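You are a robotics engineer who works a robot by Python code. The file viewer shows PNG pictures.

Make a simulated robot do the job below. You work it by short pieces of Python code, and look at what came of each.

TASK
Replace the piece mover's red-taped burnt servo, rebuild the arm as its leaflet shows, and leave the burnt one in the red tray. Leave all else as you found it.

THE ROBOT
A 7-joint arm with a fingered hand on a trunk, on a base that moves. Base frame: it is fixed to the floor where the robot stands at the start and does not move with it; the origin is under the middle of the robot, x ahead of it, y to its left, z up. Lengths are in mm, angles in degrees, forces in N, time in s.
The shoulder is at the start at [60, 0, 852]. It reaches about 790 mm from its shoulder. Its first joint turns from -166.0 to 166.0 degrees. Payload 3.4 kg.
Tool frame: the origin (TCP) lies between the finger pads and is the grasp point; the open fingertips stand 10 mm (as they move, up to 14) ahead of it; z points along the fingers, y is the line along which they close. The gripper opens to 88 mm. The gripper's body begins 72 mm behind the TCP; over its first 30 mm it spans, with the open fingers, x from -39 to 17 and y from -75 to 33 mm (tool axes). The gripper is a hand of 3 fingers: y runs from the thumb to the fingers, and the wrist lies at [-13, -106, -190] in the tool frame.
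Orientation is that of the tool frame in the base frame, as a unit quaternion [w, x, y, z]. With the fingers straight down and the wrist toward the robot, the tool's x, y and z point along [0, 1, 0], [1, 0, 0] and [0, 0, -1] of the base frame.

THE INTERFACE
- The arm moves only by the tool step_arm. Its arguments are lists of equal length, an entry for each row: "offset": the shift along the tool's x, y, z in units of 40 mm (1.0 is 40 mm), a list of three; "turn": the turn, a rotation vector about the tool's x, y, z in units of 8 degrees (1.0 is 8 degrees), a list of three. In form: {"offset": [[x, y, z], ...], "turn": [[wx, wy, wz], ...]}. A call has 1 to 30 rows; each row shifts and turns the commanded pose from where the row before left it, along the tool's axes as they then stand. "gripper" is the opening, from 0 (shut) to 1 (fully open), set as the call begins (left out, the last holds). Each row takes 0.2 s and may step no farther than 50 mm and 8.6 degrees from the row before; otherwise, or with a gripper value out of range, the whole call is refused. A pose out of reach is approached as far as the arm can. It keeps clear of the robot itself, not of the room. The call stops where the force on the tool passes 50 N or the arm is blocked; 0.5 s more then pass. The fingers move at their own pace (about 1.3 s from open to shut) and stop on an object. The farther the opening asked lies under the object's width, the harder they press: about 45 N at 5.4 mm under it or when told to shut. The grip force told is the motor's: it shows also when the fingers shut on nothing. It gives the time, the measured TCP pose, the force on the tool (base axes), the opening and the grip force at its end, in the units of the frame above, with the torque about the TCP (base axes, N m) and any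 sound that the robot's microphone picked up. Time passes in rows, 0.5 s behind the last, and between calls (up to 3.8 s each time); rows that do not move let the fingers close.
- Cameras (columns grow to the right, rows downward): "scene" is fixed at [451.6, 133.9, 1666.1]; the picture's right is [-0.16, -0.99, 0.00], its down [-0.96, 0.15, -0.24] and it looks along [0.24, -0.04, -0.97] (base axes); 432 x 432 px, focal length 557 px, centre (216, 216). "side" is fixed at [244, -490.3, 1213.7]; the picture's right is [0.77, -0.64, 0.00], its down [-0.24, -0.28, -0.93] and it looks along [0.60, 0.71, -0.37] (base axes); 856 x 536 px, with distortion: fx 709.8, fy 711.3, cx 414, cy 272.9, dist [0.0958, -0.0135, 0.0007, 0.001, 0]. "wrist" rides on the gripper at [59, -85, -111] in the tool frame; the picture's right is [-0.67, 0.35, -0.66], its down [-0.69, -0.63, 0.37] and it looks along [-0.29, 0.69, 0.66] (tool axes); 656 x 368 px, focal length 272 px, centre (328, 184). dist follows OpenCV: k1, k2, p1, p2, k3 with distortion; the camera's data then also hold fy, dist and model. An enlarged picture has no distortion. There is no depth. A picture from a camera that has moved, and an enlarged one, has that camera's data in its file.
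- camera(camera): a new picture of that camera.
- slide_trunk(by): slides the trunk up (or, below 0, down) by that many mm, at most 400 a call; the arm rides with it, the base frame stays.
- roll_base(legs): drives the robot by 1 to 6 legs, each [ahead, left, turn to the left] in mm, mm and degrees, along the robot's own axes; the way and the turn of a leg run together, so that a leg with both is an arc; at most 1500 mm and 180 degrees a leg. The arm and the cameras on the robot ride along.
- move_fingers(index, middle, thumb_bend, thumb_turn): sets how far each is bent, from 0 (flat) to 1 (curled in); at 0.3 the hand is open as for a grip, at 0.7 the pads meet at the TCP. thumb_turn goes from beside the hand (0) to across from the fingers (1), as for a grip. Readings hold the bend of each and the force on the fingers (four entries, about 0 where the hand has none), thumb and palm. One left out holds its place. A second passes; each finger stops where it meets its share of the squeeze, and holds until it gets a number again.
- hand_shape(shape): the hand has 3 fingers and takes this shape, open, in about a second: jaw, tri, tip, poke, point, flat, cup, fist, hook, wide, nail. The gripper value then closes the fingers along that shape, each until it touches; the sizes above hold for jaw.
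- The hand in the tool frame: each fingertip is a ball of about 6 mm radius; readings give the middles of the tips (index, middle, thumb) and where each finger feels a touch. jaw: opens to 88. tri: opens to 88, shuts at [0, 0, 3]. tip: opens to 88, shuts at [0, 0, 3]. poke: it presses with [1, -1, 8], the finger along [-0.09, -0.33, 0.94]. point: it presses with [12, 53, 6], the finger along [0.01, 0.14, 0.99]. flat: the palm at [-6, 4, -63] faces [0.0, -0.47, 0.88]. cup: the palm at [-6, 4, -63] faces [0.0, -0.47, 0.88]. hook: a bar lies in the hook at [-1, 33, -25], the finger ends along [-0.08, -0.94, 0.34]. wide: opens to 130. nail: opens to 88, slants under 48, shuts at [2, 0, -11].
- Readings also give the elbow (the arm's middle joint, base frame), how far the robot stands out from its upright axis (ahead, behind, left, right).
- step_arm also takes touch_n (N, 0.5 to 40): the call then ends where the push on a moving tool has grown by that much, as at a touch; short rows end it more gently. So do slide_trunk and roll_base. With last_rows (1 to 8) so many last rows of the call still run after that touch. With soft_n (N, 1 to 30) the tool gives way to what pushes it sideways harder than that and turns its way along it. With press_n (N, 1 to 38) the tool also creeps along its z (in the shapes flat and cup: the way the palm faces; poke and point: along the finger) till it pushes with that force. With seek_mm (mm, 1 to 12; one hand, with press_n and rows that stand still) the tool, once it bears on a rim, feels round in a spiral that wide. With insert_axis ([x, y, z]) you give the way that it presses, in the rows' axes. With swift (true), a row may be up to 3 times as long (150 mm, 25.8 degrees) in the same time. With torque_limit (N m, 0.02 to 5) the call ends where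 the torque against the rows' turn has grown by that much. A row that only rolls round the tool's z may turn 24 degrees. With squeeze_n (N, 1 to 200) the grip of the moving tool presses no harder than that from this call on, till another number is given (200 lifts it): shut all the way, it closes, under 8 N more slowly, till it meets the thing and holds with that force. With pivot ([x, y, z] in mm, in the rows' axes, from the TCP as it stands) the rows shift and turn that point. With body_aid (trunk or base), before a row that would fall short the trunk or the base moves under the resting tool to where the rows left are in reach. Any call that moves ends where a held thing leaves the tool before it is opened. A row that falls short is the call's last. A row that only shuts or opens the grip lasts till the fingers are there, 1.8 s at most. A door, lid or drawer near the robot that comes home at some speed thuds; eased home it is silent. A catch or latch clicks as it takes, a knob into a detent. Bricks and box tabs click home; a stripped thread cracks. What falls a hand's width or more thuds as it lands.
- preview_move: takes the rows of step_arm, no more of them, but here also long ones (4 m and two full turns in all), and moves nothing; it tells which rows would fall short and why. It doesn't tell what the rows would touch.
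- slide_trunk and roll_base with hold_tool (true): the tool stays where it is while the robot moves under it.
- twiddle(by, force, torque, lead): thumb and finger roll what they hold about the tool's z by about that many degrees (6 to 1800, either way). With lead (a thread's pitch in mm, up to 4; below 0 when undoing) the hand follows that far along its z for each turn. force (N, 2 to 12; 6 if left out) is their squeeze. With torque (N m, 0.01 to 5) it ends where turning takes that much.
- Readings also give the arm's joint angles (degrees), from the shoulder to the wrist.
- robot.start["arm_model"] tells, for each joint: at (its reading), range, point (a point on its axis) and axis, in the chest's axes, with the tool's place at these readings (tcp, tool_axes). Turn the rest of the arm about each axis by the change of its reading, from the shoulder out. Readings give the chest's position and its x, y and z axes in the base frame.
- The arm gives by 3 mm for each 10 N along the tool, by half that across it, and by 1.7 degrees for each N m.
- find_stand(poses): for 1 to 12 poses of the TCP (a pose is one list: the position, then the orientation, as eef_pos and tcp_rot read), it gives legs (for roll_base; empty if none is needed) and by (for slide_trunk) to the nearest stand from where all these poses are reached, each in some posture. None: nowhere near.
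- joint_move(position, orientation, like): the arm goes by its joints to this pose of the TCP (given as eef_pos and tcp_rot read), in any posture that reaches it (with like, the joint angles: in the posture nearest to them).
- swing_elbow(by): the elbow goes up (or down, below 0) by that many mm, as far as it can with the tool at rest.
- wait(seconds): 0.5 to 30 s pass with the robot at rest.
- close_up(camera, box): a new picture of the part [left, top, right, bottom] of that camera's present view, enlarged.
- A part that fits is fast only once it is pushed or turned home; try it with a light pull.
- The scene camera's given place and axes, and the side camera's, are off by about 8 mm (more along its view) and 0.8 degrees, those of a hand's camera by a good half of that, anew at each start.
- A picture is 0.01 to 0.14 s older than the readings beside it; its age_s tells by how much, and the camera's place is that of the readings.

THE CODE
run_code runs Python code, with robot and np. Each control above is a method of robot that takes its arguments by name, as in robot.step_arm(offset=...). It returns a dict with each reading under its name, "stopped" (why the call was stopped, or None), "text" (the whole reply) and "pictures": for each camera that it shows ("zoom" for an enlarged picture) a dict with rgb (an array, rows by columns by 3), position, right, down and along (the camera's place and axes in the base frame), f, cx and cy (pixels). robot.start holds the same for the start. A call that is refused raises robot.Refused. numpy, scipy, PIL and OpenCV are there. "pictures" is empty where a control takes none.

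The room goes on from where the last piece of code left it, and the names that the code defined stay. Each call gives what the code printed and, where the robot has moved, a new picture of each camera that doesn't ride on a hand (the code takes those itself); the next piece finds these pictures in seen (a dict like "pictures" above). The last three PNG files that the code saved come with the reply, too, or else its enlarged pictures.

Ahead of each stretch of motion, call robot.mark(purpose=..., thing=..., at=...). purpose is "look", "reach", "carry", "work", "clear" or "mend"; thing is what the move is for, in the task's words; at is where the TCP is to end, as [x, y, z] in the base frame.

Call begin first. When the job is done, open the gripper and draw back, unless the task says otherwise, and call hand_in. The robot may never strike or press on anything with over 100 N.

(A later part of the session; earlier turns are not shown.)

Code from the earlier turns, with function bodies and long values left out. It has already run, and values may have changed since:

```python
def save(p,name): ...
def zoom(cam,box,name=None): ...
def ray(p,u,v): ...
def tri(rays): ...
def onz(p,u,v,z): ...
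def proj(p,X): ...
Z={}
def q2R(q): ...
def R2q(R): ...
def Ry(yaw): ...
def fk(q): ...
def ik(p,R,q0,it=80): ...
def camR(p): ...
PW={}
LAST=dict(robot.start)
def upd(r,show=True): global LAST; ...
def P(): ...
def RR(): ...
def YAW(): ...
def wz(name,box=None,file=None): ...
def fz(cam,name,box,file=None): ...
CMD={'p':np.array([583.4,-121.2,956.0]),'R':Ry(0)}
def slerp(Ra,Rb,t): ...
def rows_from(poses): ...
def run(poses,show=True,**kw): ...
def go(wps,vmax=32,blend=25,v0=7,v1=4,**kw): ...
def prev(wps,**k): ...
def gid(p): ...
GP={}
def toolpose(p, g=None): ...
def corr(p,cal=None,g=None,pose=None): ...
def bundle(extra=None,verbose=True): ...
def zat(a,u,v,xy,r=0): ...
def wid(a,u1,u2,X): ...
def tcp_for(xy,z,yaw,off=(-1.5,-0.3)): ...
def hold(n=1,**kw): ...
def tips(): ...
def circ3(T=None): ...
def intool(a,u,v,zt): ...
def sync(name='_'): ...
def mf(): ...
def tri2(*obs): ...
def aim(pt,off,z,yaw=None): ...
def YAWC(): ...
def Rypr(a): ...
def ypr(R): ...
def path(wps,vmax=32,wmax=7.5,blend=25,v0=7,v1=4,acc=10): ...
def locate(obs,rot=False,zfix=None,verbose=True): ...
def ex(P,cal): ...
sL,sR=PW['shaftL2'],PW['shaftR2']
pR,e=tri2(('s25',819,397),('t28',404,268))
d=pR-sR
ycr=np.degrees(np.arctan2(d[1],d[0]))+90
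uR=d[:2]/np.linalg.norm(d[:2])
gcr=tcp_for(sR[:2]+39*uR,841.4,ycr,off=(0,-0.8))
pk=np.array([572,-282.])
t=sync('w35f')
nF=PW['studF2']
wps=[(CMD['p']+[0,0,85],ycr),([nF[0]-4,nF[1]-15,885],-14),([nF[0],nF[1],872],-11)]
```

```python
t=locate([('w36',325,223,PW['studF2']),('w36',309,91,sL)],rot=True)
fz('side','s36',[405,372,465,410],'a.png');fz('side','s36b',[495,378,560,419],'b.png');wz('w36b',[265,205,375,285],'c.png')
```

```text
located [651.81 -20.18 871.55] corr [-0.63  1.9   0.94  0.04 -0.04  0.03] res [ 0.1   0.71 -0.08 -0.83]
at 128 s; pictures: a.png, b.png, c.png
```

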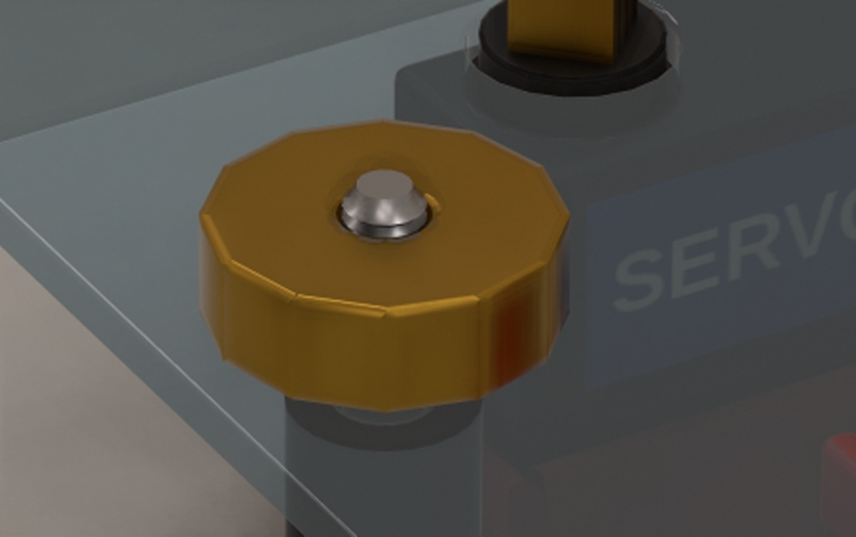

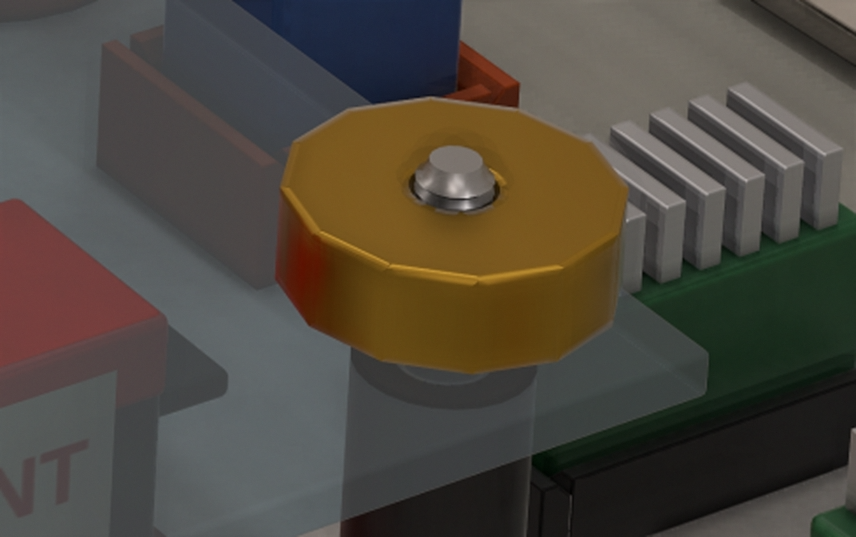

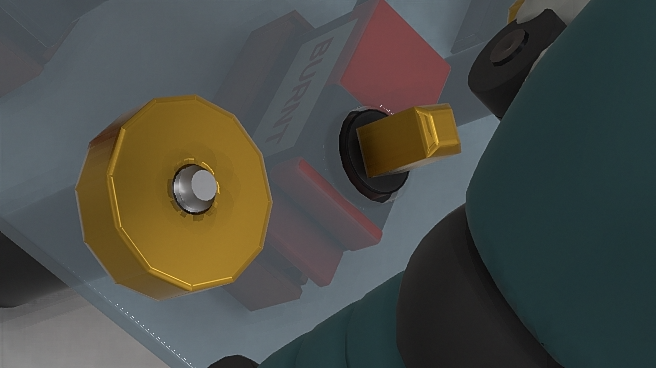

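```python
GP.pop(gid(Z['w36']),None)
t=locate([('w36b',204,185,PW['studF2'])])
print('nut top',zat('s36',385,213,nF),zat('s36',388,309,nF,12.8),'bot',zat('s36',388,412,nF,12.8),'spacer top',zat('s36',385,451,nF,7),'dia',wid('s36',200,570,nF),'hole',wid('s36',335,433,nF),'stud',wid('s36',342,428,nF),'studtop',zat('s36',385,184,nF))
for n,o in {'plateFL':[('s30',195,351),('t35',20,357),('w36',90,121)],'plateBR':[('s36b',708,352),('t35',402,82)],'plateFR':[('s34',268,468),('t35',409,364)]}.items(): print(n,tri2(*o))
print('knob',tri2(('s24',460,190),('t35',217,138),('w36',397,94)), zat('s24',459,291,[715.5,-32.7],7))
print(tri2(('s30',480,304),('t35',136,217),('w36',309,91)),tri2(('t35',304,220),('w36b',444,129)))
```

```text
located [652.07 -21.43 870.42] corr [-0.37  0.66 -0.19  0.    0.    0.  ] res [-0.06  0.01]
nut top 841.4 841.5 bot 833.3 spacer top 826.5 dia 25.8 hole 6.8 stud 6.0 studtop 843.7
plateFL (array([651.46,  48.74, 829.61]), [0.43718814924448585, 0.31573704612967046, 0.685854913152204])
plateBR (array([ 730.34, -106.04,  830.77]), [0.5619001282653378, 0.5619001282651753])
plateFR (array([626.72, -86.41, 830.76]), [0.15598712367649664, 0.15598712367657339])
knob (array([715.34, -32.73, 846.22]), [0.11730790405538737, 0.2899541479854745, 0.36890893750764614]) 830.5
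(array([690.72,   1.26, 846.81]), [0.47758675277679885, 0.4725043031154957, 0.8826419682576152]) (array([680.76, -57.11, 846.04]), [0.09089832032999243, 0.09089832033002777])
at 128 s; pictures: none, as the robot has not moved
```

```python
CMD['p']=t.copy();CMD['R']=toolpose(Z['w36b'])[1]
gn=tcp_for(nF,840.4,-11,off=(0.2,0))
go([(gn,-11)],vmax=9,v0=2,gripper=0.44);tips()
wz('w37',[265,170,375,260],'a.png')
robot.mark(purpose='work',thing='unscrew the front thumb nut',at=[float(gn[0]),float(gn[1]),850])
r=upd(robot.twiddle(by=-360,lead=-2,force=6));print(r['text'])
wz('w37b',[265,170,375,260],'b.png');fz('side','s37',[395,360,475,410],'c.png')
```

```text
t=130.0 p [653.1 -21.6 841.5] yaw -10.87 zax [ 0.06 -0.25] F [-0.4, 0.2, 0.1] T [0.01, 0.07, 0.0] w 37.4 ff 0.0 stop: None
tips [[0.1, 24.5, 2.6], [-6.7, -3.4, -39.2], [0.6, -25.1, 3.7]] ff [0.0, 0.0, 0.0, 0.0, 0.0, 0.1]
t=195.7 p [662.1 -30.1 847.3] yaw 80.37 zax [1.38 1.38] F [0.7, -0.4, 0.5] T [0.01, -0.01, -0.02] w 74.0 ff 0.0 stop: None
clock: 195.7
eef_pos: [662.1, -30.1, 847.3]
tcp_rot: [0.011, 0.084, 0.996, 0.013]
contact_force: [0.7, -0.4, 0.5]
mean force: [0.79, -0.04, 0.29]
torque: [0.01, -0.01, -0.02]
gripper_width: 74.0
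finger_force: 0.0
shape: tip
bend: [0.36, 0.93, 0.36, 0.99]
finger forces: [0.0, 0.0, 0.1, 0.1, 0.0, 0.0]
fingertips: [[-0.3, 43.3, 2.4], [-6.7, -3.4, -39.2], [-0.2, -43.8, 3.0]]
joint angles: [8.1, 17.8, -16.1, 89.3, 42.5, 85.6, -112.7]
elbow: [373.6, -16.7, 1088.3]
trunk travel left (down, up): [-325.0, 265.0]
robot x, y, heading: [202.3, 13.4, 0.1]
stands out: [506.0, 252.0, 245.0, 245.0]
chest position: [203.2, 10.6, 851.5]
chest axes: [[1.0, 0.0, 0.0002], [0.0, 1.0, -0.0004], [-0.0002, 0.0004, 1.0]]
fingers rolled: -319.0
strokes: 7
at 196 s; pictures: scene, side, a.png, b.png, c.png
```

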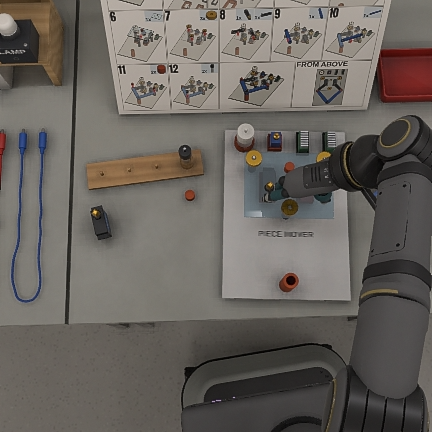

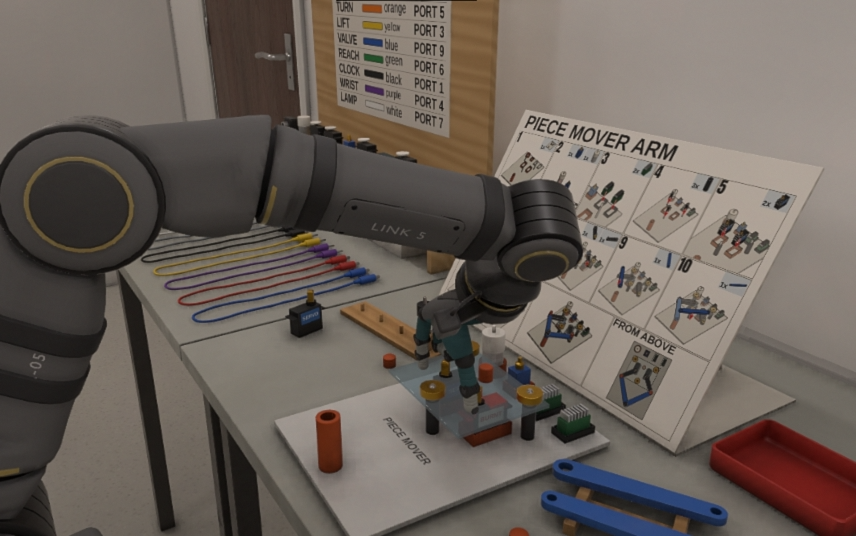

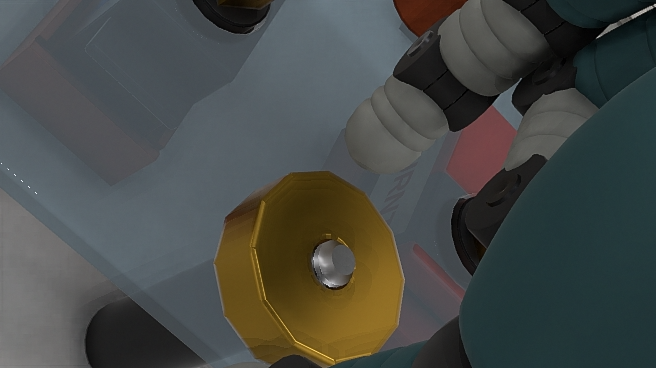

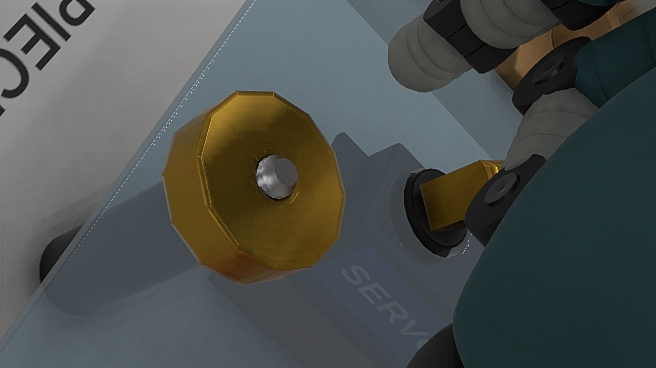

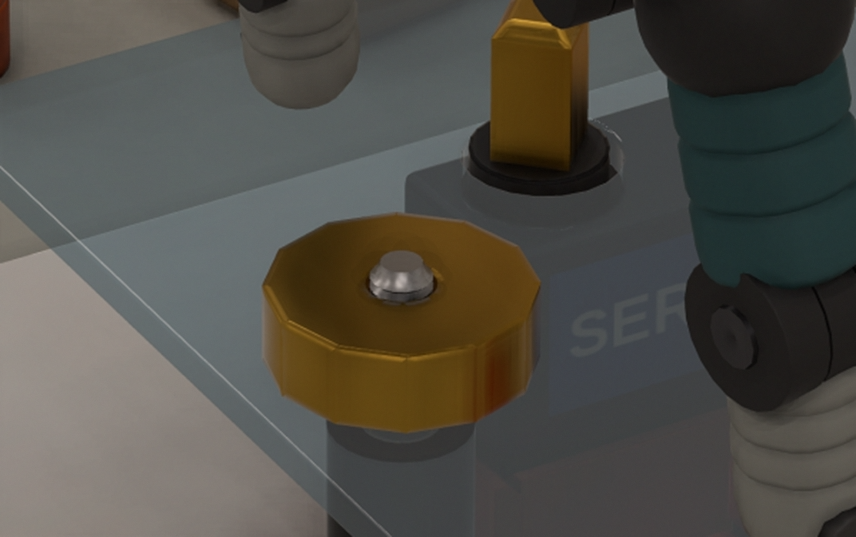

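```python
fz('scene','t38',[240,145,340,225],'a.png');fz('side','s38',[410,335,550,425],'b.png');wz('w38',None,'c.png')
```

```text
at 196 s; pictures: a.png, b.png, c.png
```

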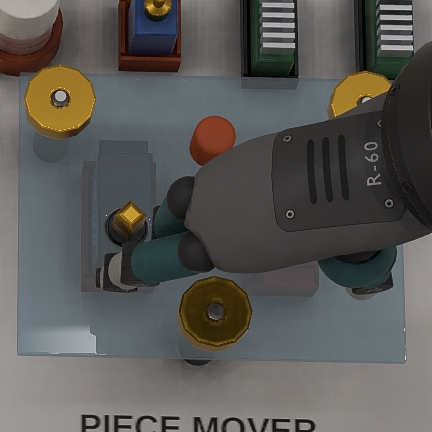

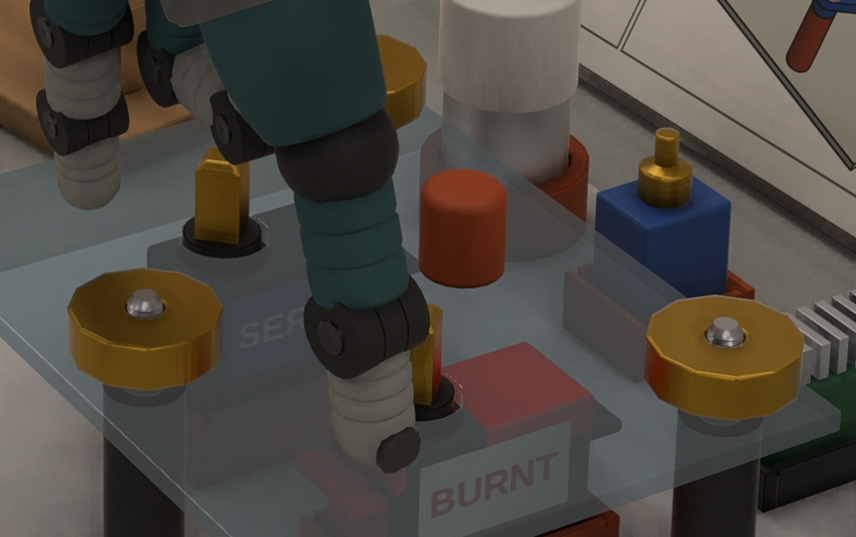

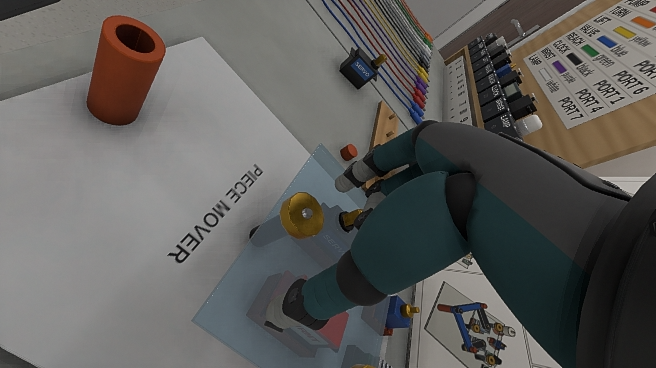

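```python
nF,e=tri2(('s38',145,295),('t38',216,311));print(nF,e,nF-PW['studF2'])
print(tri2(('s38',726,324),('t38',367,104)), onz(corr(Z['t38']),61,97,843.7)-PW['studL2'])
t=locate([('w37b',282,173,nF)]);CMD['p']=t.copy();CMD['R']=toolpose(Z['w37b'])[1];print(ypr(CMD['R']))
robot.mark(purpose='mend',thing='front thumb nut, grip anew',at=[float(nF[0]),float(nF[1]),840])
go([(t+[0,0,14],None),([nF[0],nF[1],866],0)],blend=10)
r=upd(robot.hand_shape(shape='tri'))
wz('w39',[265,190,375,280],'a.png');print(toolpose(Z['w39'])[0],CMD['p'])
```

```text
[653.93 -20.53 843.63] [0.16190733591403386, 0.16190733591371004] [ 1.17  0.81 -0.03]
(array([720.56, -88.73, 843.52]), [0.11881361459131164, 0.11881361459132586]) [ 1.36  0.51 -0.01]
located [663.42 -30.94 847.74] corr [ 0.94 -0.62  0.02 -0.   -0.   -0.  ] res [0.04 0.06]
[80.32 -1.2  -1.51]
t=199.0 p [654.  -19.4 865. ] yaw -0.00 zax [0.32 0.16] F [0.6, -0.1, 0.1] T [-0.01, -0.04, 0.03] w 74.0 ff 0.1 stop: None
t=199.9 p [653.9 -19.3 864.9] yaw 0.16 zax [0.24 0.08] F [-0.5, 1.4, 0.2] T [0.0, 0.0, 0.01] w 84.5 ff 0.0 stop: None
[653.32 -20.02 865.02] [653.93 -20.53 866.  ]
at 200 s; pictures: scene, side, a.png
```

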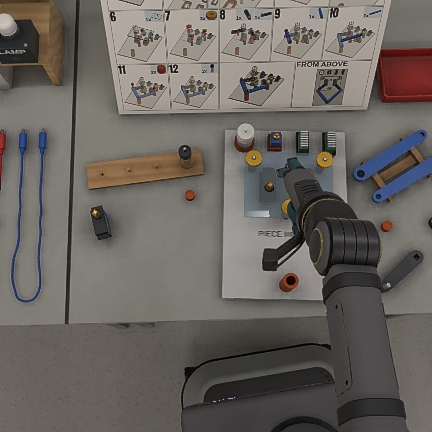

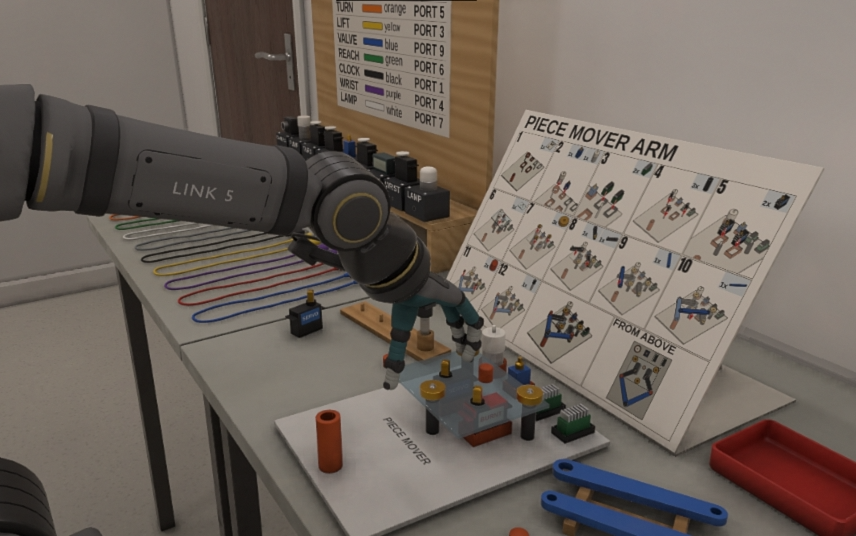

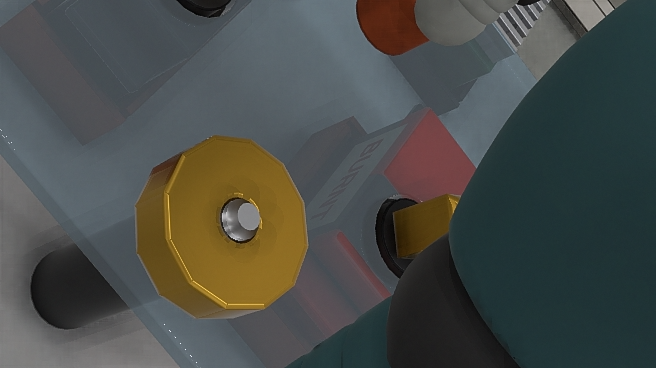

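```python
t=locate([('w39',249,215.5,nF)]);CMD['p']=t.copy()
OFFN=(0.0,0.0)
gn=tcp_for(nF,840.6,0,off=OFFN)
go([(gn,0)],vmax=7,v0=2,gripper=0.46);tips()
wz('w40',[265,170,375,260],'a.png');print(intool('w40',0,0,0)*0)
r=hold(3,gripper=0.0,squeeze_n=12);tips();print(LAST.get('touch'),mf(),circ3())
wz('w40b',[265,170,375,260],'b.png')
robot.mark(purpose='work',thing='unscrew the front thumb nut',at=[float(gn[0]),float(gn[1]),842])
for y in (5,10,15):
    r=run([(gn,Ry(y))]*2);tips()
    if abs(r['torque'][2])>0.2: break
wz('w40c',[265,170,375,260],'c.png')
```

```text
located [652.2  -19.8  864.73] corr [-1.12  0.22 -0.29  0.    0.   -0.  ] res [-0.07  0.05]
t=201.5 p [653.5 -20.5 842.5] yaw 0.16 zax [0.24 0.08] F [0.2, -0.2, 0.6] T [-0.01, 0.0, -0.01] w 40.4 ff 0.0 stop: None
tips [[6.6, 26.2, 2.9], [-7.5, 25.6, 2.8], [0.4, -27.4, 3.2]] ff [0.0, 0.0, 0.0, 0.0, 0.0, 0.0]
[ 0. -0.  0.]
t=203.3 p [653.8 -19.8 841.6] yaw 0.16 zax [0.24 0.08] F [-1.5, 1.7, 0.6] T [0.06, -0.01, -0.02] w 18.1 ff 12.1 stop: None
tips [[6.6, 14.6, 2.5], [-7.9, 14.6, 3.8], [1.2, -16.4, 1.8]] ff [5.0, 5.1, 0.1, 0.0, 11.0, 0.0]
[[6.6, 9.4, 3.1], [-7.1, 10.8, 3.4], [-0.4, -13.0, 2.2]] [-0.11  0.59  0.17] (array([-0.65, -0.11]), np.float64(16.397276727526567))
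t=204.0 p [654.  -19.9 841.9] yaw 4.87 zax [0.32 0.01] F [-0.6, 0.2, 0.6] T [-0.02, 0.03, -0.07] w 18.1 ff 12.3 stop: None
tips [[6.6, 14.6, 2.5], [-8.0, 13.7, 3.0], [3.4, -16.8, 2.3]] ff [5.0, 4.8, 0.1, 0.0, 11.4, 0.0]
t=204.7 p [654.3 -19.9 841.6] yaw 9.82 zax [ 0.41 -0.05] F [-1.7, -0.4, 0.4] T [0.04, -0.03, -0.07] w 18.2 ff 11.6 stop: None
tips [[6.6, 14.6, 2.5], [-8.0, 13.7, 3.0], [2.6, -16.2, 1.9]] ff [5.4, 4.8, 0.0, 0.0, 12.6, 0.0]
t=205.3 p [654.1 -19.4 841.9] yaw 14.95 zax [ 0.25 -0.05] F [-2.4, 0.1, -0.4] T [0.0, 0.03, -0.17] w 18.3 ff 12.0 stop: None
tips [[6.6, 14.6, 2.5], [-8.0, 13.7, 3.0], [2.6, -16.2, 1.9]] ff [4.9, 5.6, 0.0, 0.0, 13.6, 0.0]
at 205 s; pictures: scene, side, a.png, b.png, c.png
```

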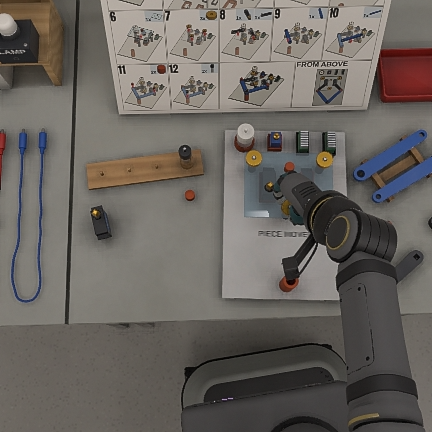

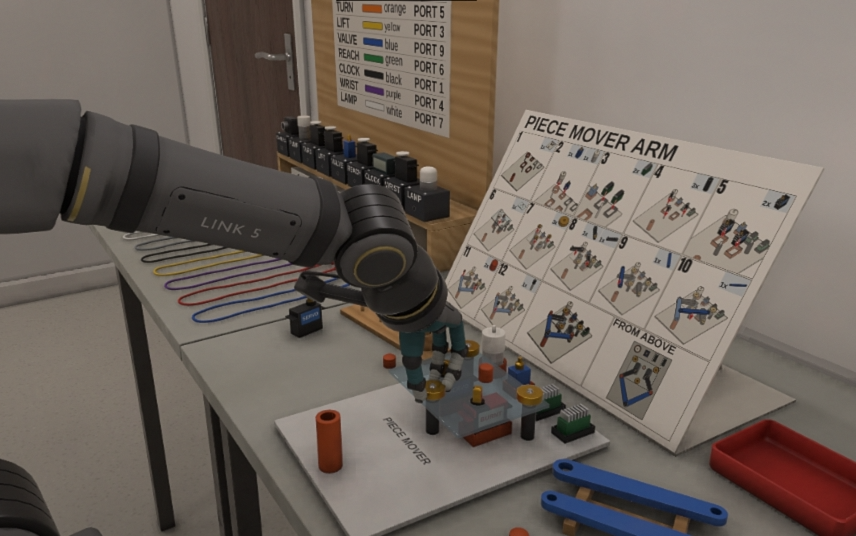

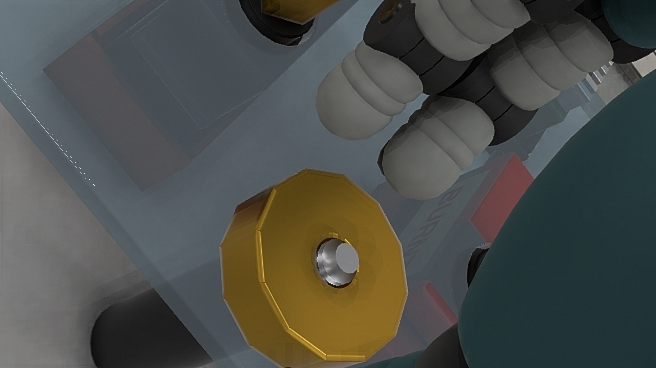

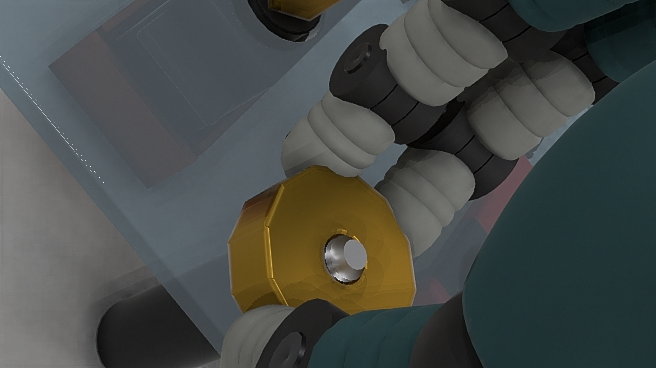

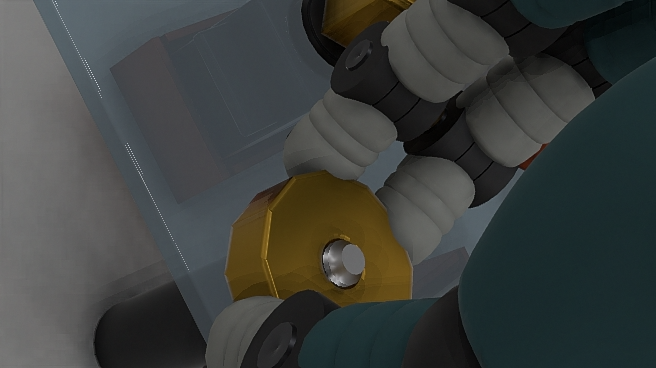

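```python
r=run([(gn,Ry(9)),(gn,Ry(3)),(gn,Ry(3))]);tips();print(mf())
for z in (1.5,3.0,4.0):
    r=run([(gn+[0,0,z],Ry(3))]*3);print(z,mf());tips()
    if r['stopped'] or mf()[2]<-7.5: break
wz('w41',[265,170,375,260],'a.png');fz('side','s41',[395,360,475,410],'b.png')
```

```text
t=206.1 p [653.7 -20.1 840.5] yaw 3.08 zax [ 0.08 -0.08] F [-2.1, 4.3, -0.1] T [0.0, 0.01, -0.04] w 17.8 ff 12.1 stop: None
tips [[7.6, 14.0, 3.3], [-6.6, 14.5, 3.1], [0.1, -17.2, 1.3]] ff [4.9, 6.4, 0.1, 0.1, 12.7, 0.0]
[-2.1  4.3 -0.1]
t=206.7 p [653.6 -19.9 840.9] yaw 3.08 zax [ 0.08 -0.08] F [-1.6, 2.3, -2.7] T [-0.03, -0.06, -0.05] w 17.7 ff 12.2 stop: None
1.5 [-1.21  2.67 -1.61]
tips [[7.6, 14.0, 3.3], [-6.9, 15.4, 3.9], [0.1, -17.2, 1.3]] ff [4.9, 6.3, 0.1, 0.1, 12.1, 0.1]
t=207.4 p [654.1 -20.3 842.3] yaw 3.08 zax [-0.08 -0.08] F [-1.4, 1.9, -4.3] T [0.01, 0.02, -0.04] w 18.3 ff 11.9 stop: None
3.0 [-1.3   2.23 -3.41]
tips [[7.6, 14.0, 3.3], [-7.8, 15.0, 2.2], [0.1, -17.2, 1.3]] ff [4.7, 6.1, 0.1, 0.0, 11.4, 0.0]
t=208.2 p [652.9 -19.7 842.3] yaw 3.08 zax [-0.08 -0.08] F [-1.6, 3.2, -5.8] T [0.04, 0.01, -0.01] w 16.8 ff 11.9 stop: None
4.0 [-1.23  2.17 -5.65]
tips [[7.6, 14.0, 3.3], [-7.8, 15.0, 2.2], [0.7, -16.9, 2.4]] ff [4.4, 5.3, 0.0, 0.0, 10.4, 0.2]
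at 208 s; pictures: scene, side, a.png, b.png
```

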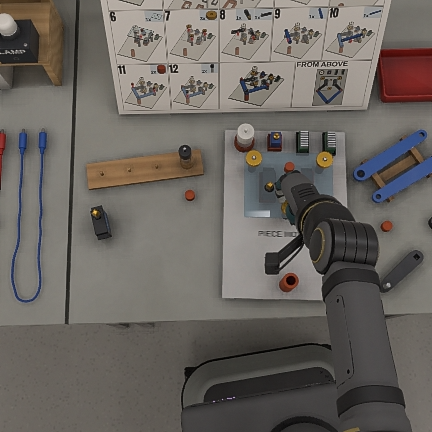

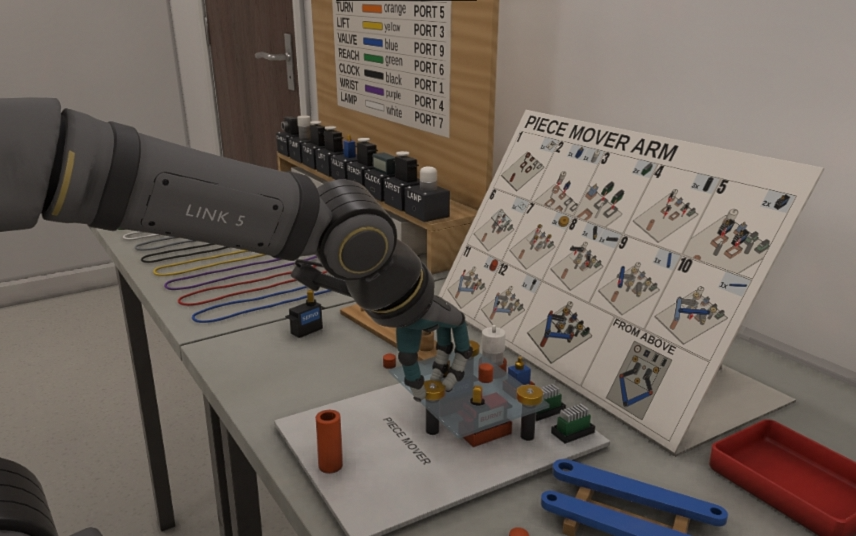

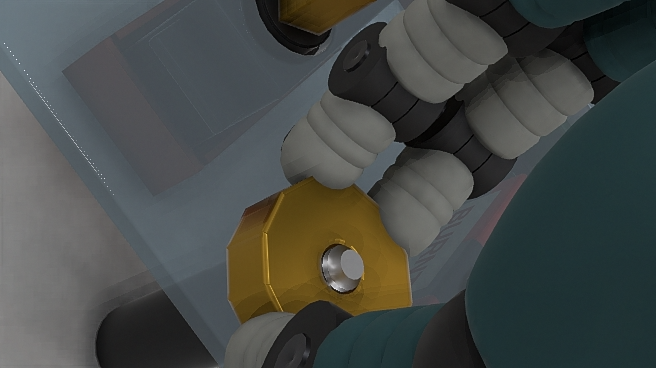

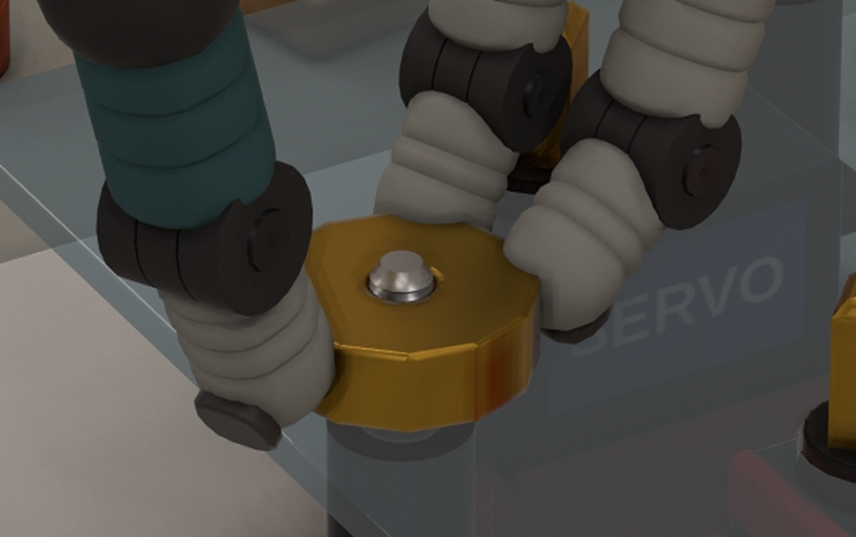

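```python
g2=gn+[-0.4,0.7,0]
for z in (5,6,7):
    r=run([(g2+[0,0,z],Ry(3))]*3,squeeze_n=15);print(z,mf());tips()
    if r['stopped'] or mf()[2]<-9.5 or mf()[2]>-2: break
wz('w41',[265,170,375,260],'a.png');fz('side','s41',[395,360,475,410],'b.png')
```

```text
t=209.1 p [652.4 -19.5 843.9] yaw 3.24 zax [-0.08 -0.08] F [-1.3, 3.9, -9.3] T [0.03, 0.0, -0.02] w 16.2 ff 14.9 stop: None
5 [-0.64  2.07 -8.19]
tips [[6.5, 13.5, 2.8], [-7.1, 14.9, 3.4], [0.2, -15.8, 3.3]] ff [6.8, 6.8, 0.0, 0.0, 13.6, 0.1]
t=209.8 p [652.7 -19.5 844.4] yaw 3.24 zax [-0.08 -0.08] F [-2.6, 1.5, -9.5] T [0.0, -0.02, -0.01] w 16.2 ff 14.5 stop: None
6 [-1.91  2.85 -9.85]
tips [[7.2, 14.0, 3.1], [-7.1, 14.9, 3.4], [0.2, -15.8, 3.3]] ff [6.5, 6.5, 0.0, 0.0, 13.6, 0.0]
at 210 s; pictures: scene, side, a.png, b.png
```

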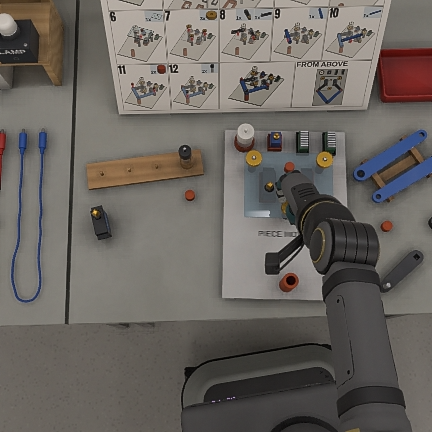

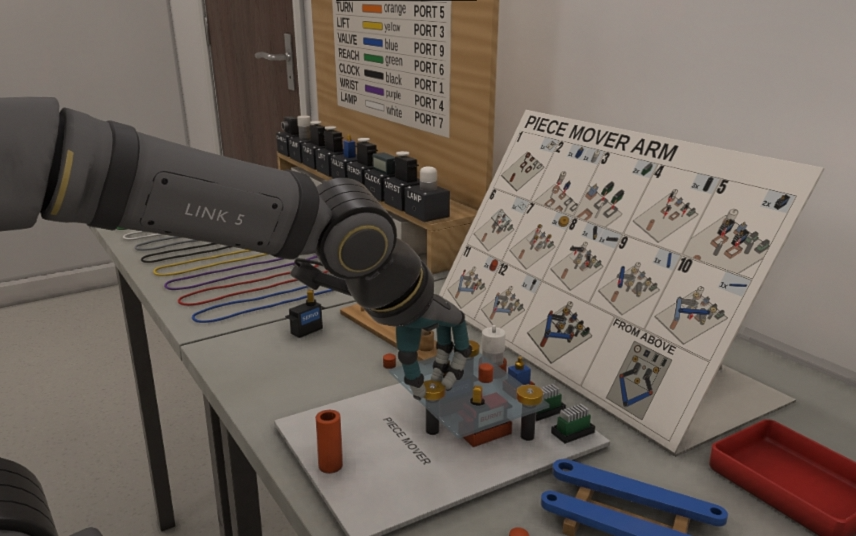

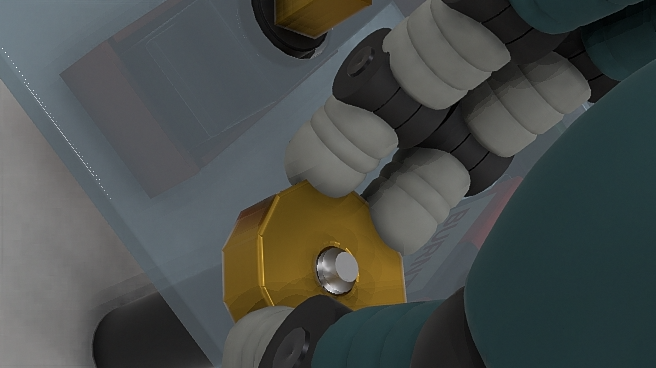

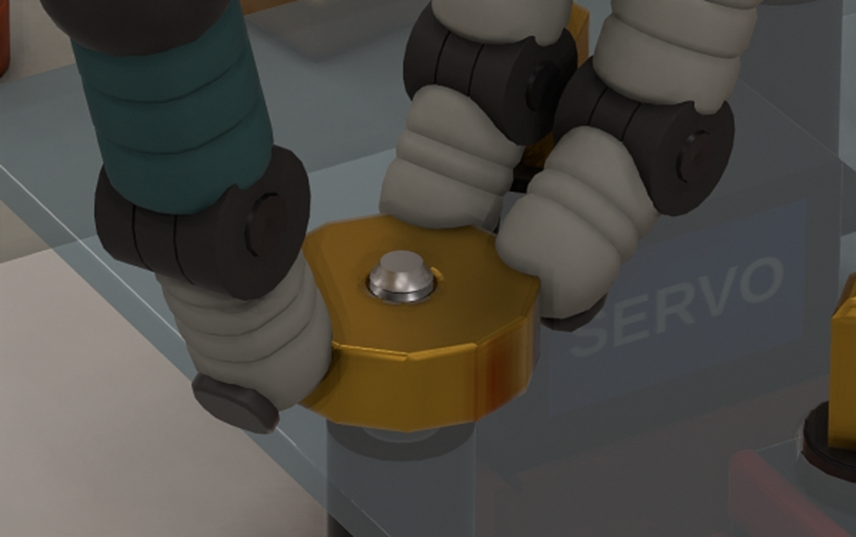

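```python
r=run([(gn+[0,0,2.5],Ry(2)),(gn+[0,0,0.5],Ry(0))])
g3=tcp_for(nF,839.4,-8,off=(1.0,-0.3))
r=run([(gn+[0,0,0.5],Ry(0)),(g3,Ry(-8)),(g3,Ry(-8))],gripper=0.42);tips()
wz('w42',[265,170,375,260],'a.png')
r=hold(3,gripper=0.0,squeeze_n=24);tips();print(LAST.get('touch'),mf(),circ3())
for y in (-3,2,7,12,17,22):
    g=tcp_for(nF,839.4,y,off=(1.0,-0.3))
    r=run([(g,Ry(y))]*2);tips()
    if abs(r['torque'][2])>0.45 or LAST['fingertips'][2][0]>5.5 or r['stopped']: break
wz('w42c',[265,170,375,260],'b.png');fz('side','s42',[395,360,475,410],'c.png')
```

```text
t=210.7 p [653.6 -20.  842.5] yaw 0.16 zax [ 0.08 -0.08] F [-2.8, 4.2, -0.9] T [0.01, 0.03, 0.02] w 16.2 ff 15.7 stop: None
t=212.8 p [654.4 -21.7 840.3] yaw -7.87 zax [0.09 0.08] F [0.4, 0.7, 0.2] T [-0.01, 0.0, -0.01] w 37.2 ff 0.1 stop: None
tips [[7.1, 23.6, 3.6], [-7.2, 23.5, 3.1], [0.4, -25.2, 2.4]] ff [0.0, 0.0, 0.0, 0.1, 0.0, 0.0]
t=214.6 p [654.2 -21.6 840. ] yaw -7.70 zax [ 0.08 -0.09] F [-1.7, 0.7, 0.2] T [-0.01, -0.04, 0.01] w 17.6 ff 16.6 stop: None
tips [[7.4, 12.1, 2.8], [-7.7, 11.2, 3.4], [-0.4, -16.8, 2.3]] ff [7.5, 7.2, 0.0, 0.0, 14.4, 0.1]
[[5.9, 10.2, 3.4], [-6.0, 9.0, 3.3], [-0.2, -13.3, 1.7]] [ 0.05 -0.11  0.37] (array([ 0.64, -1.58]), np.float64(15.257710563385219))
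t=215.6 p [654.  -21.7 839.9] yaw -3.32 zax [ 0.16 -0.17] F [-1.3, -1.0, 0.5] T [0.04, 0.04, -0.01] w 13.8 ff 16.8 stop: None
tips [[7.1, 11.6, 2.5], [-8.1, 9.0, 2.4], [0.2, -14.4, 2.4]] ff [7.4, 8.8, 0.1, 0.1, 15.7, 0.0]
t=216.6 p [653.4 -20.2 839.5] yaw 1.94 zax [0.24 0.25] F [-2.8, 0.5, -0.2] T [0.01, -0.03, -0.04] w 13.9 ff 24.3 stop: None
tips [[7.1, 11.6, 2.5], [-9.5, 9.1, 1.7], [1.1, -14.1, 1.5]] ff [9.8, 9.1, 0.0, 0.0, 20.8, 0.0]
t=217.3 p [654.4 -21.3 839.7] yaw 6.81 zax [0.31 0.18] F [-2.7, -2.5, 0.4] T [0.03, 0.01, -0.12] w 13.4 ff 23.7 stop: None
tips [[7.1, 11.6, 2.5], [-7.6, 8.2, 2.7], [2.3, -15.0, 1.8]] ff [9.5, 15.6, 0.0, 0.0, 21.9, 0.0]
t=218.1 p [654.4 -21.6 839.7] yaw 11.70 zax [0.23 0.11] F [-1.7, -1.6, 0.4] T [-0.02, 0.03, -0.17] w 13.2 ff 23.3 stop: None
tips [[6.4, 12.4, 3.4], [-7.6, 8.2, 2.7], [3.0, -13.5, 2.2]] ff [11.4, 17.0, 0.0, 0.0, 24.8, 0.1]
t=219.0 p [654.3 -20.8 839.7] yaw 16.67 zax [0.21 0.28] F [-2.7, 0.0, 0.6] T [-0.01, -0.01, -0.16] w 12.7 ff 24.0 stop: None
tips [[5.1, 10.9, 3.6], [-7.6, 9.6, 3.3], [1.2, -15.5, 1.9]] ff [10.7, 17.3, 0.0, 0.0, 25.9, 0.0]
t=220.0 p [658.7 -20.2 838.8] yaw 21.92 zax [0.38 0.16] F [10.8, 4.3, 0.6] T [0.07, 0.01, 0.03] w 7.3 ff 24.0 stop: None
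tips [[6.8, 5.9, 1.7], [-4.9, 6.1, 0.4], [-8.9, 8.1, -8.0]] ff [7.7, 14.4, 0.0, 0.1, 0.1, 0.0]
at 220 s; pictures: scene, side, a.png, b.png, c.png
```

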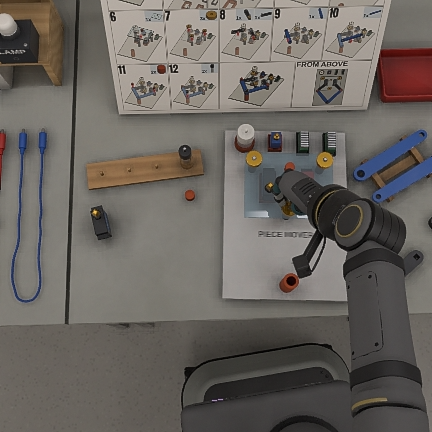

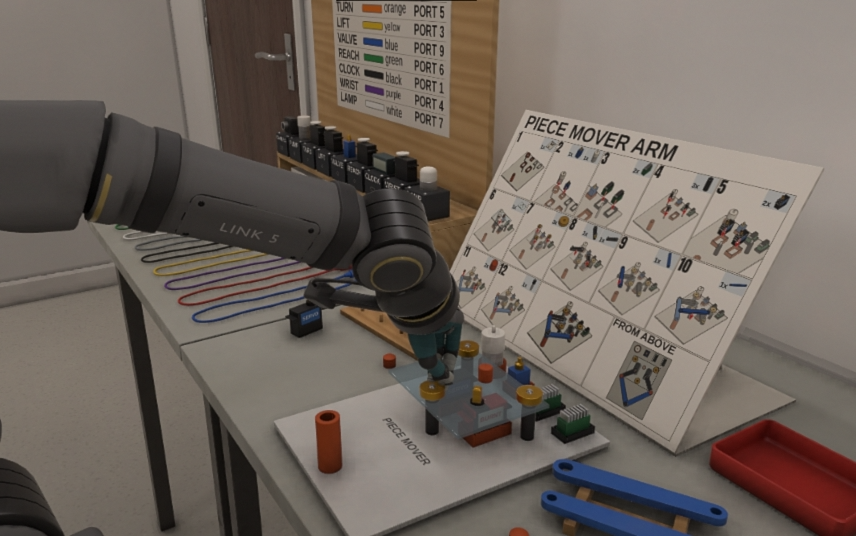

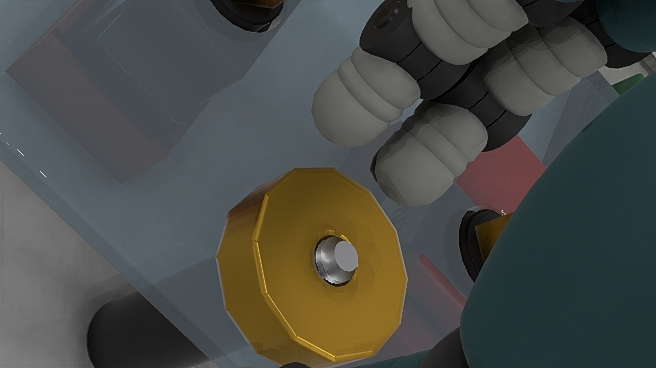

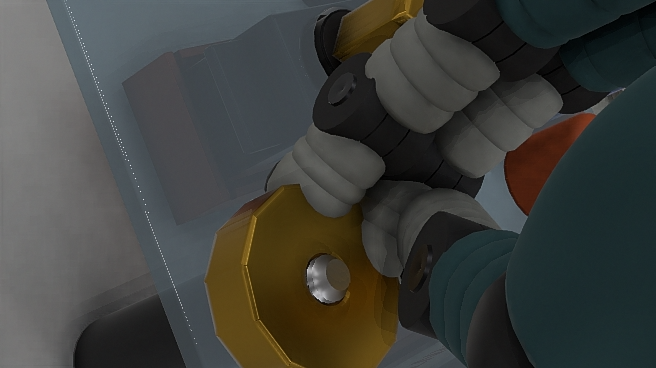

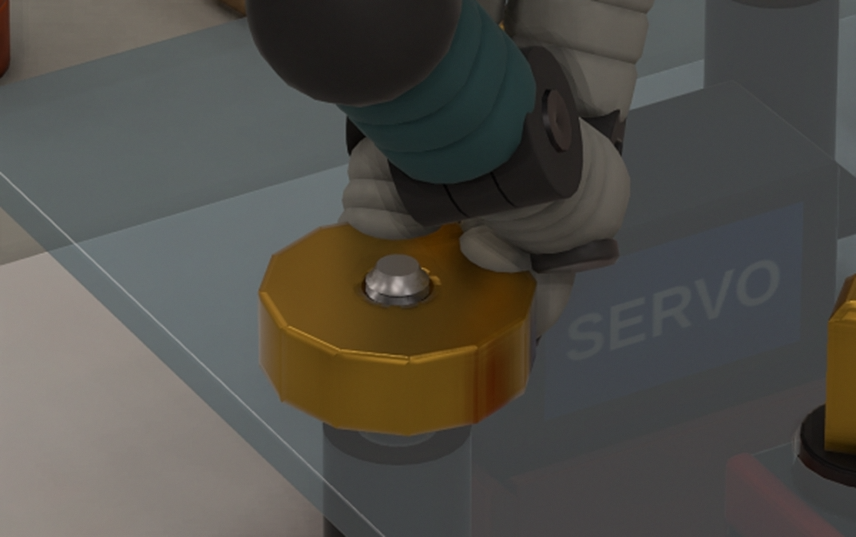

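```python
robot.mark(purpose='mend',thing='front thumb nut, grip anew',at=[653,-21,840])
print(LAST['bend'])
b=LAST['bend']
r=upd(robot.move_fingers(index=0.56,middle=0.56,thumb_bend=b[2]));tips()
c=CMD['p'].copy()
go([(c+[0,0,20],22)],vmax=10,v0=5);tips()
go([(c+[0,0,21],-30)],gripper=0.46);tips()
wz('w43',[265,190,375,280],'a.png');print(toolpose(Z['w43'])[0],CMD['p']);fz('side','s43',[395,360,475,410],'b.png');fz('scene','t43',[240,145,340,225],'c.png')
```

```text
[0.71, 0.7, 0.76, 1.0]
t=221.5 p [660.5 -23.7 845.2] yaw 21.76 zax [0.89 0.09] F [15.1, -1.1, 10.6] T [-0.01, -0.11, 0.01] w 6.1 ff 8.3 stop: None
tips [[11.1, 20.0, 1.3], [-9.9, 22.2, 3.2], [-3.9, 5.6, -4.3]] ff [0.0, 0.0, 0.1, 0.0, 17.0, 0.0]
t=223.0 p [653.6 -21.2 859.5] yaw 21.92 zax [0.22 0.13] F [-0.3, -0.4, 0.6] T [0.0, 0.02, -0.02] w 5.1 ff 0.0 stop: None
tips [[6.1, 20.5, 2.9], [-9.9, 22.2, 3.2], [0.0, 2.2, -1.2]] ff [0.0, 0.0, 0.0, 0.0, 0.1, 0.1]
t=225.5 p [654.5 -21.1 860.9] yaw -30.25 zax [0.04 0.16] F [0.2, -0.3, 0.1] T [0.01, 0.0, 0.02] w 38.1 ff 0.1 stop: None
tips [[6.9, 25.6, 3.4], [-7.1, 26.0, 3.0], [0.4, -25.2, 3.2]] ff [0.0, 0.1, 0.1, 0.1, 0.0, 0.0]
[654.79 -21.03 860.85] [654.58 -21.34 860.4 ]
at 225 s; pictures: scene, side, a.png, b.png, c.png
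```

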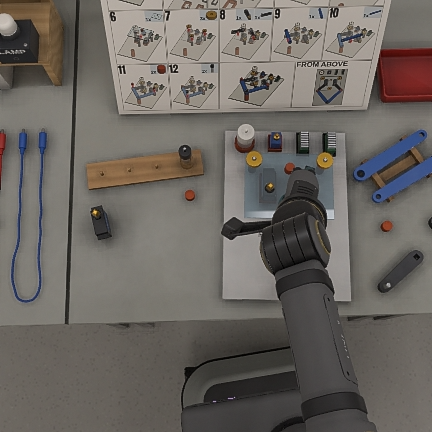

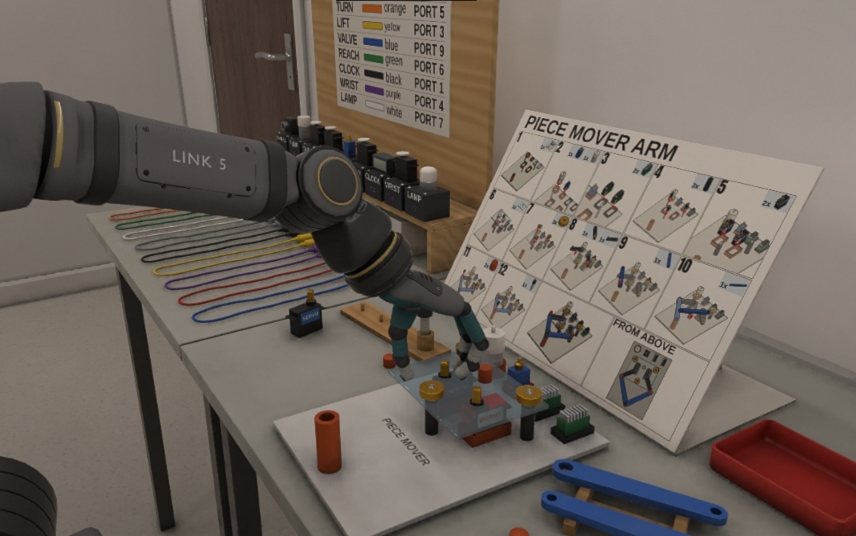

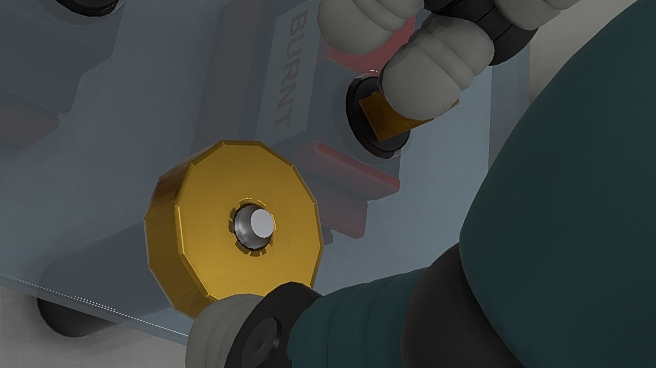

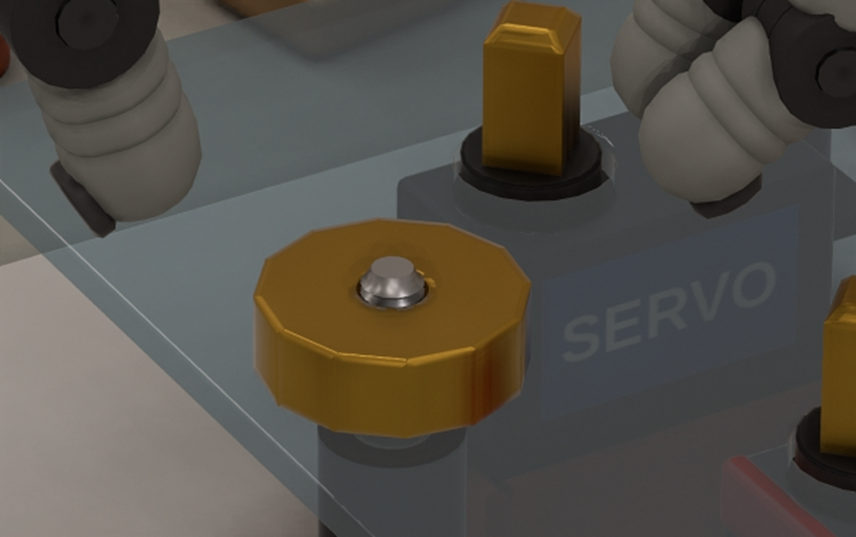

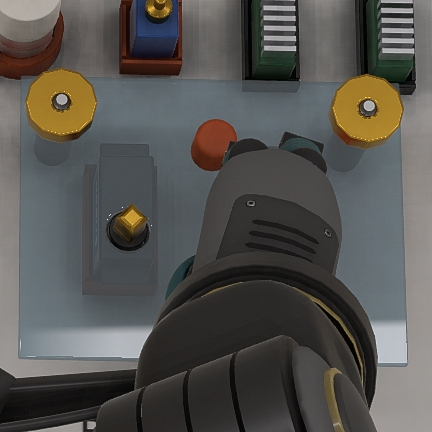

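```python
nF=onz(corr(Z['s43']),392,268,843.65);print(nF)
t=locate([('w43',262,222,nF)]);CMD['p']=t.copy()
def gp(c,y,z,off=(0.0,0.0)): return tcp_for(c,z,y,off=off)
go([(gp(nF,-30,839.9),-30)],vmax=8,v0=4)
r=hold(2,gripper=0.0,squeeze_n=10);tips();print(LAST.get('touch'),mf(),circ3())
wz('w44',[265,170,375,260],'a.png')
robot.mark(purpose='work',thing='unscrew the front thumb nut',at=[653,-21,842])
for y in (-24,-18,-15):
    r=run([(gp(nF,y,839.9),Ry(y))]*2);tips()
    if abs(r['torque'][2])>0.2 or abs(LAST['fingertips'][2][0])>4 or r['stopped']: break
wz('w44b',[265,170,375,260],'b.png');fz('side','s44',[395,360,475,410],'c.png')
```

```text
[652.57 -20.92 843.65]
located [653.62 -20.3  860.53] corr [-1.17  0.73 -0.32  0.    0.   -0.  ] res [-0.07  0.07]
t=227.3 p [654.  -22.1 839.9] yaw -30.00 zax [0.1  0.06] F [1.0, 2.6, 1.6] T [-0.05, -0.04, 0.05] w 39.5 ff 0.0 stop: None
t=229.1 p [653.1 -24.9 841.6] yaw -30.15 zax [0.04 0.16] F [-1.7, -6.4, 4.4] T [-0.07, -0.08, 0.0] w 9.1 ff 10.3 stop: None
tips [[8.2, 9.5, 4.1], [-7.6, 6.0, 2.4], [-1.3, -15.9, 1.8]] ff [0.0, 0.1, 0.1, 0.0, 0.0, 0.0]
None [-0.66 -1.63  2.89] (array([ 2.66, -2.9 ]), np.float64(13.585416822181216))
t=230.0 p [653.2 -26.3 841.7] yaw -24.08 zax [-0.06  0.1 ] F [-7.5, -9.7, 11.1] T [-0.31, 0.19, -0.11] w 5.5 ff 10.2 stop: None
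tips [[8.0, 9.6, 6.0], [-7.9, 5.2, 3.6], [-3.4, -14.0, 2.4]] ff [7.3, 4.2, 0.0, 0.0, 8.7, 0.0]
t=231.1 p [652.7 -26.5 841.8] yaw -18.07 zax [-0.25 -0.04] F [-0.6, -3.3, -0.1] T [0.24, 0.01, 0.02] w 5.2 ff 9.8 stop: None
tips [[9.2, 9.0, 5.2], [-7.6, 4.2, 3.0], [-1.9, -14.1, 1.9]] ff [7.4, 2.9, 0.0, 0.0, 8.7, 0.1]
t=232.3 p [652.9 -26.3 842.1] yaw -15.27 zax [ 0.05 -0.25] F [-1.7, -4.0, 0.2] T [0.11, 0.06, 0.01] w 5.0 ff 10.0 stop: None
tips [[9.2, 9.0, 5.2], [-7.7, 5.0, 3.1], [-1.9, -14.1, 1.9]] ff [6.8, 3.2, 0.0, 0.0, 9.7, 0.0]
at 232 s; pictures: scene, side, a.png, b.png, c.png
```

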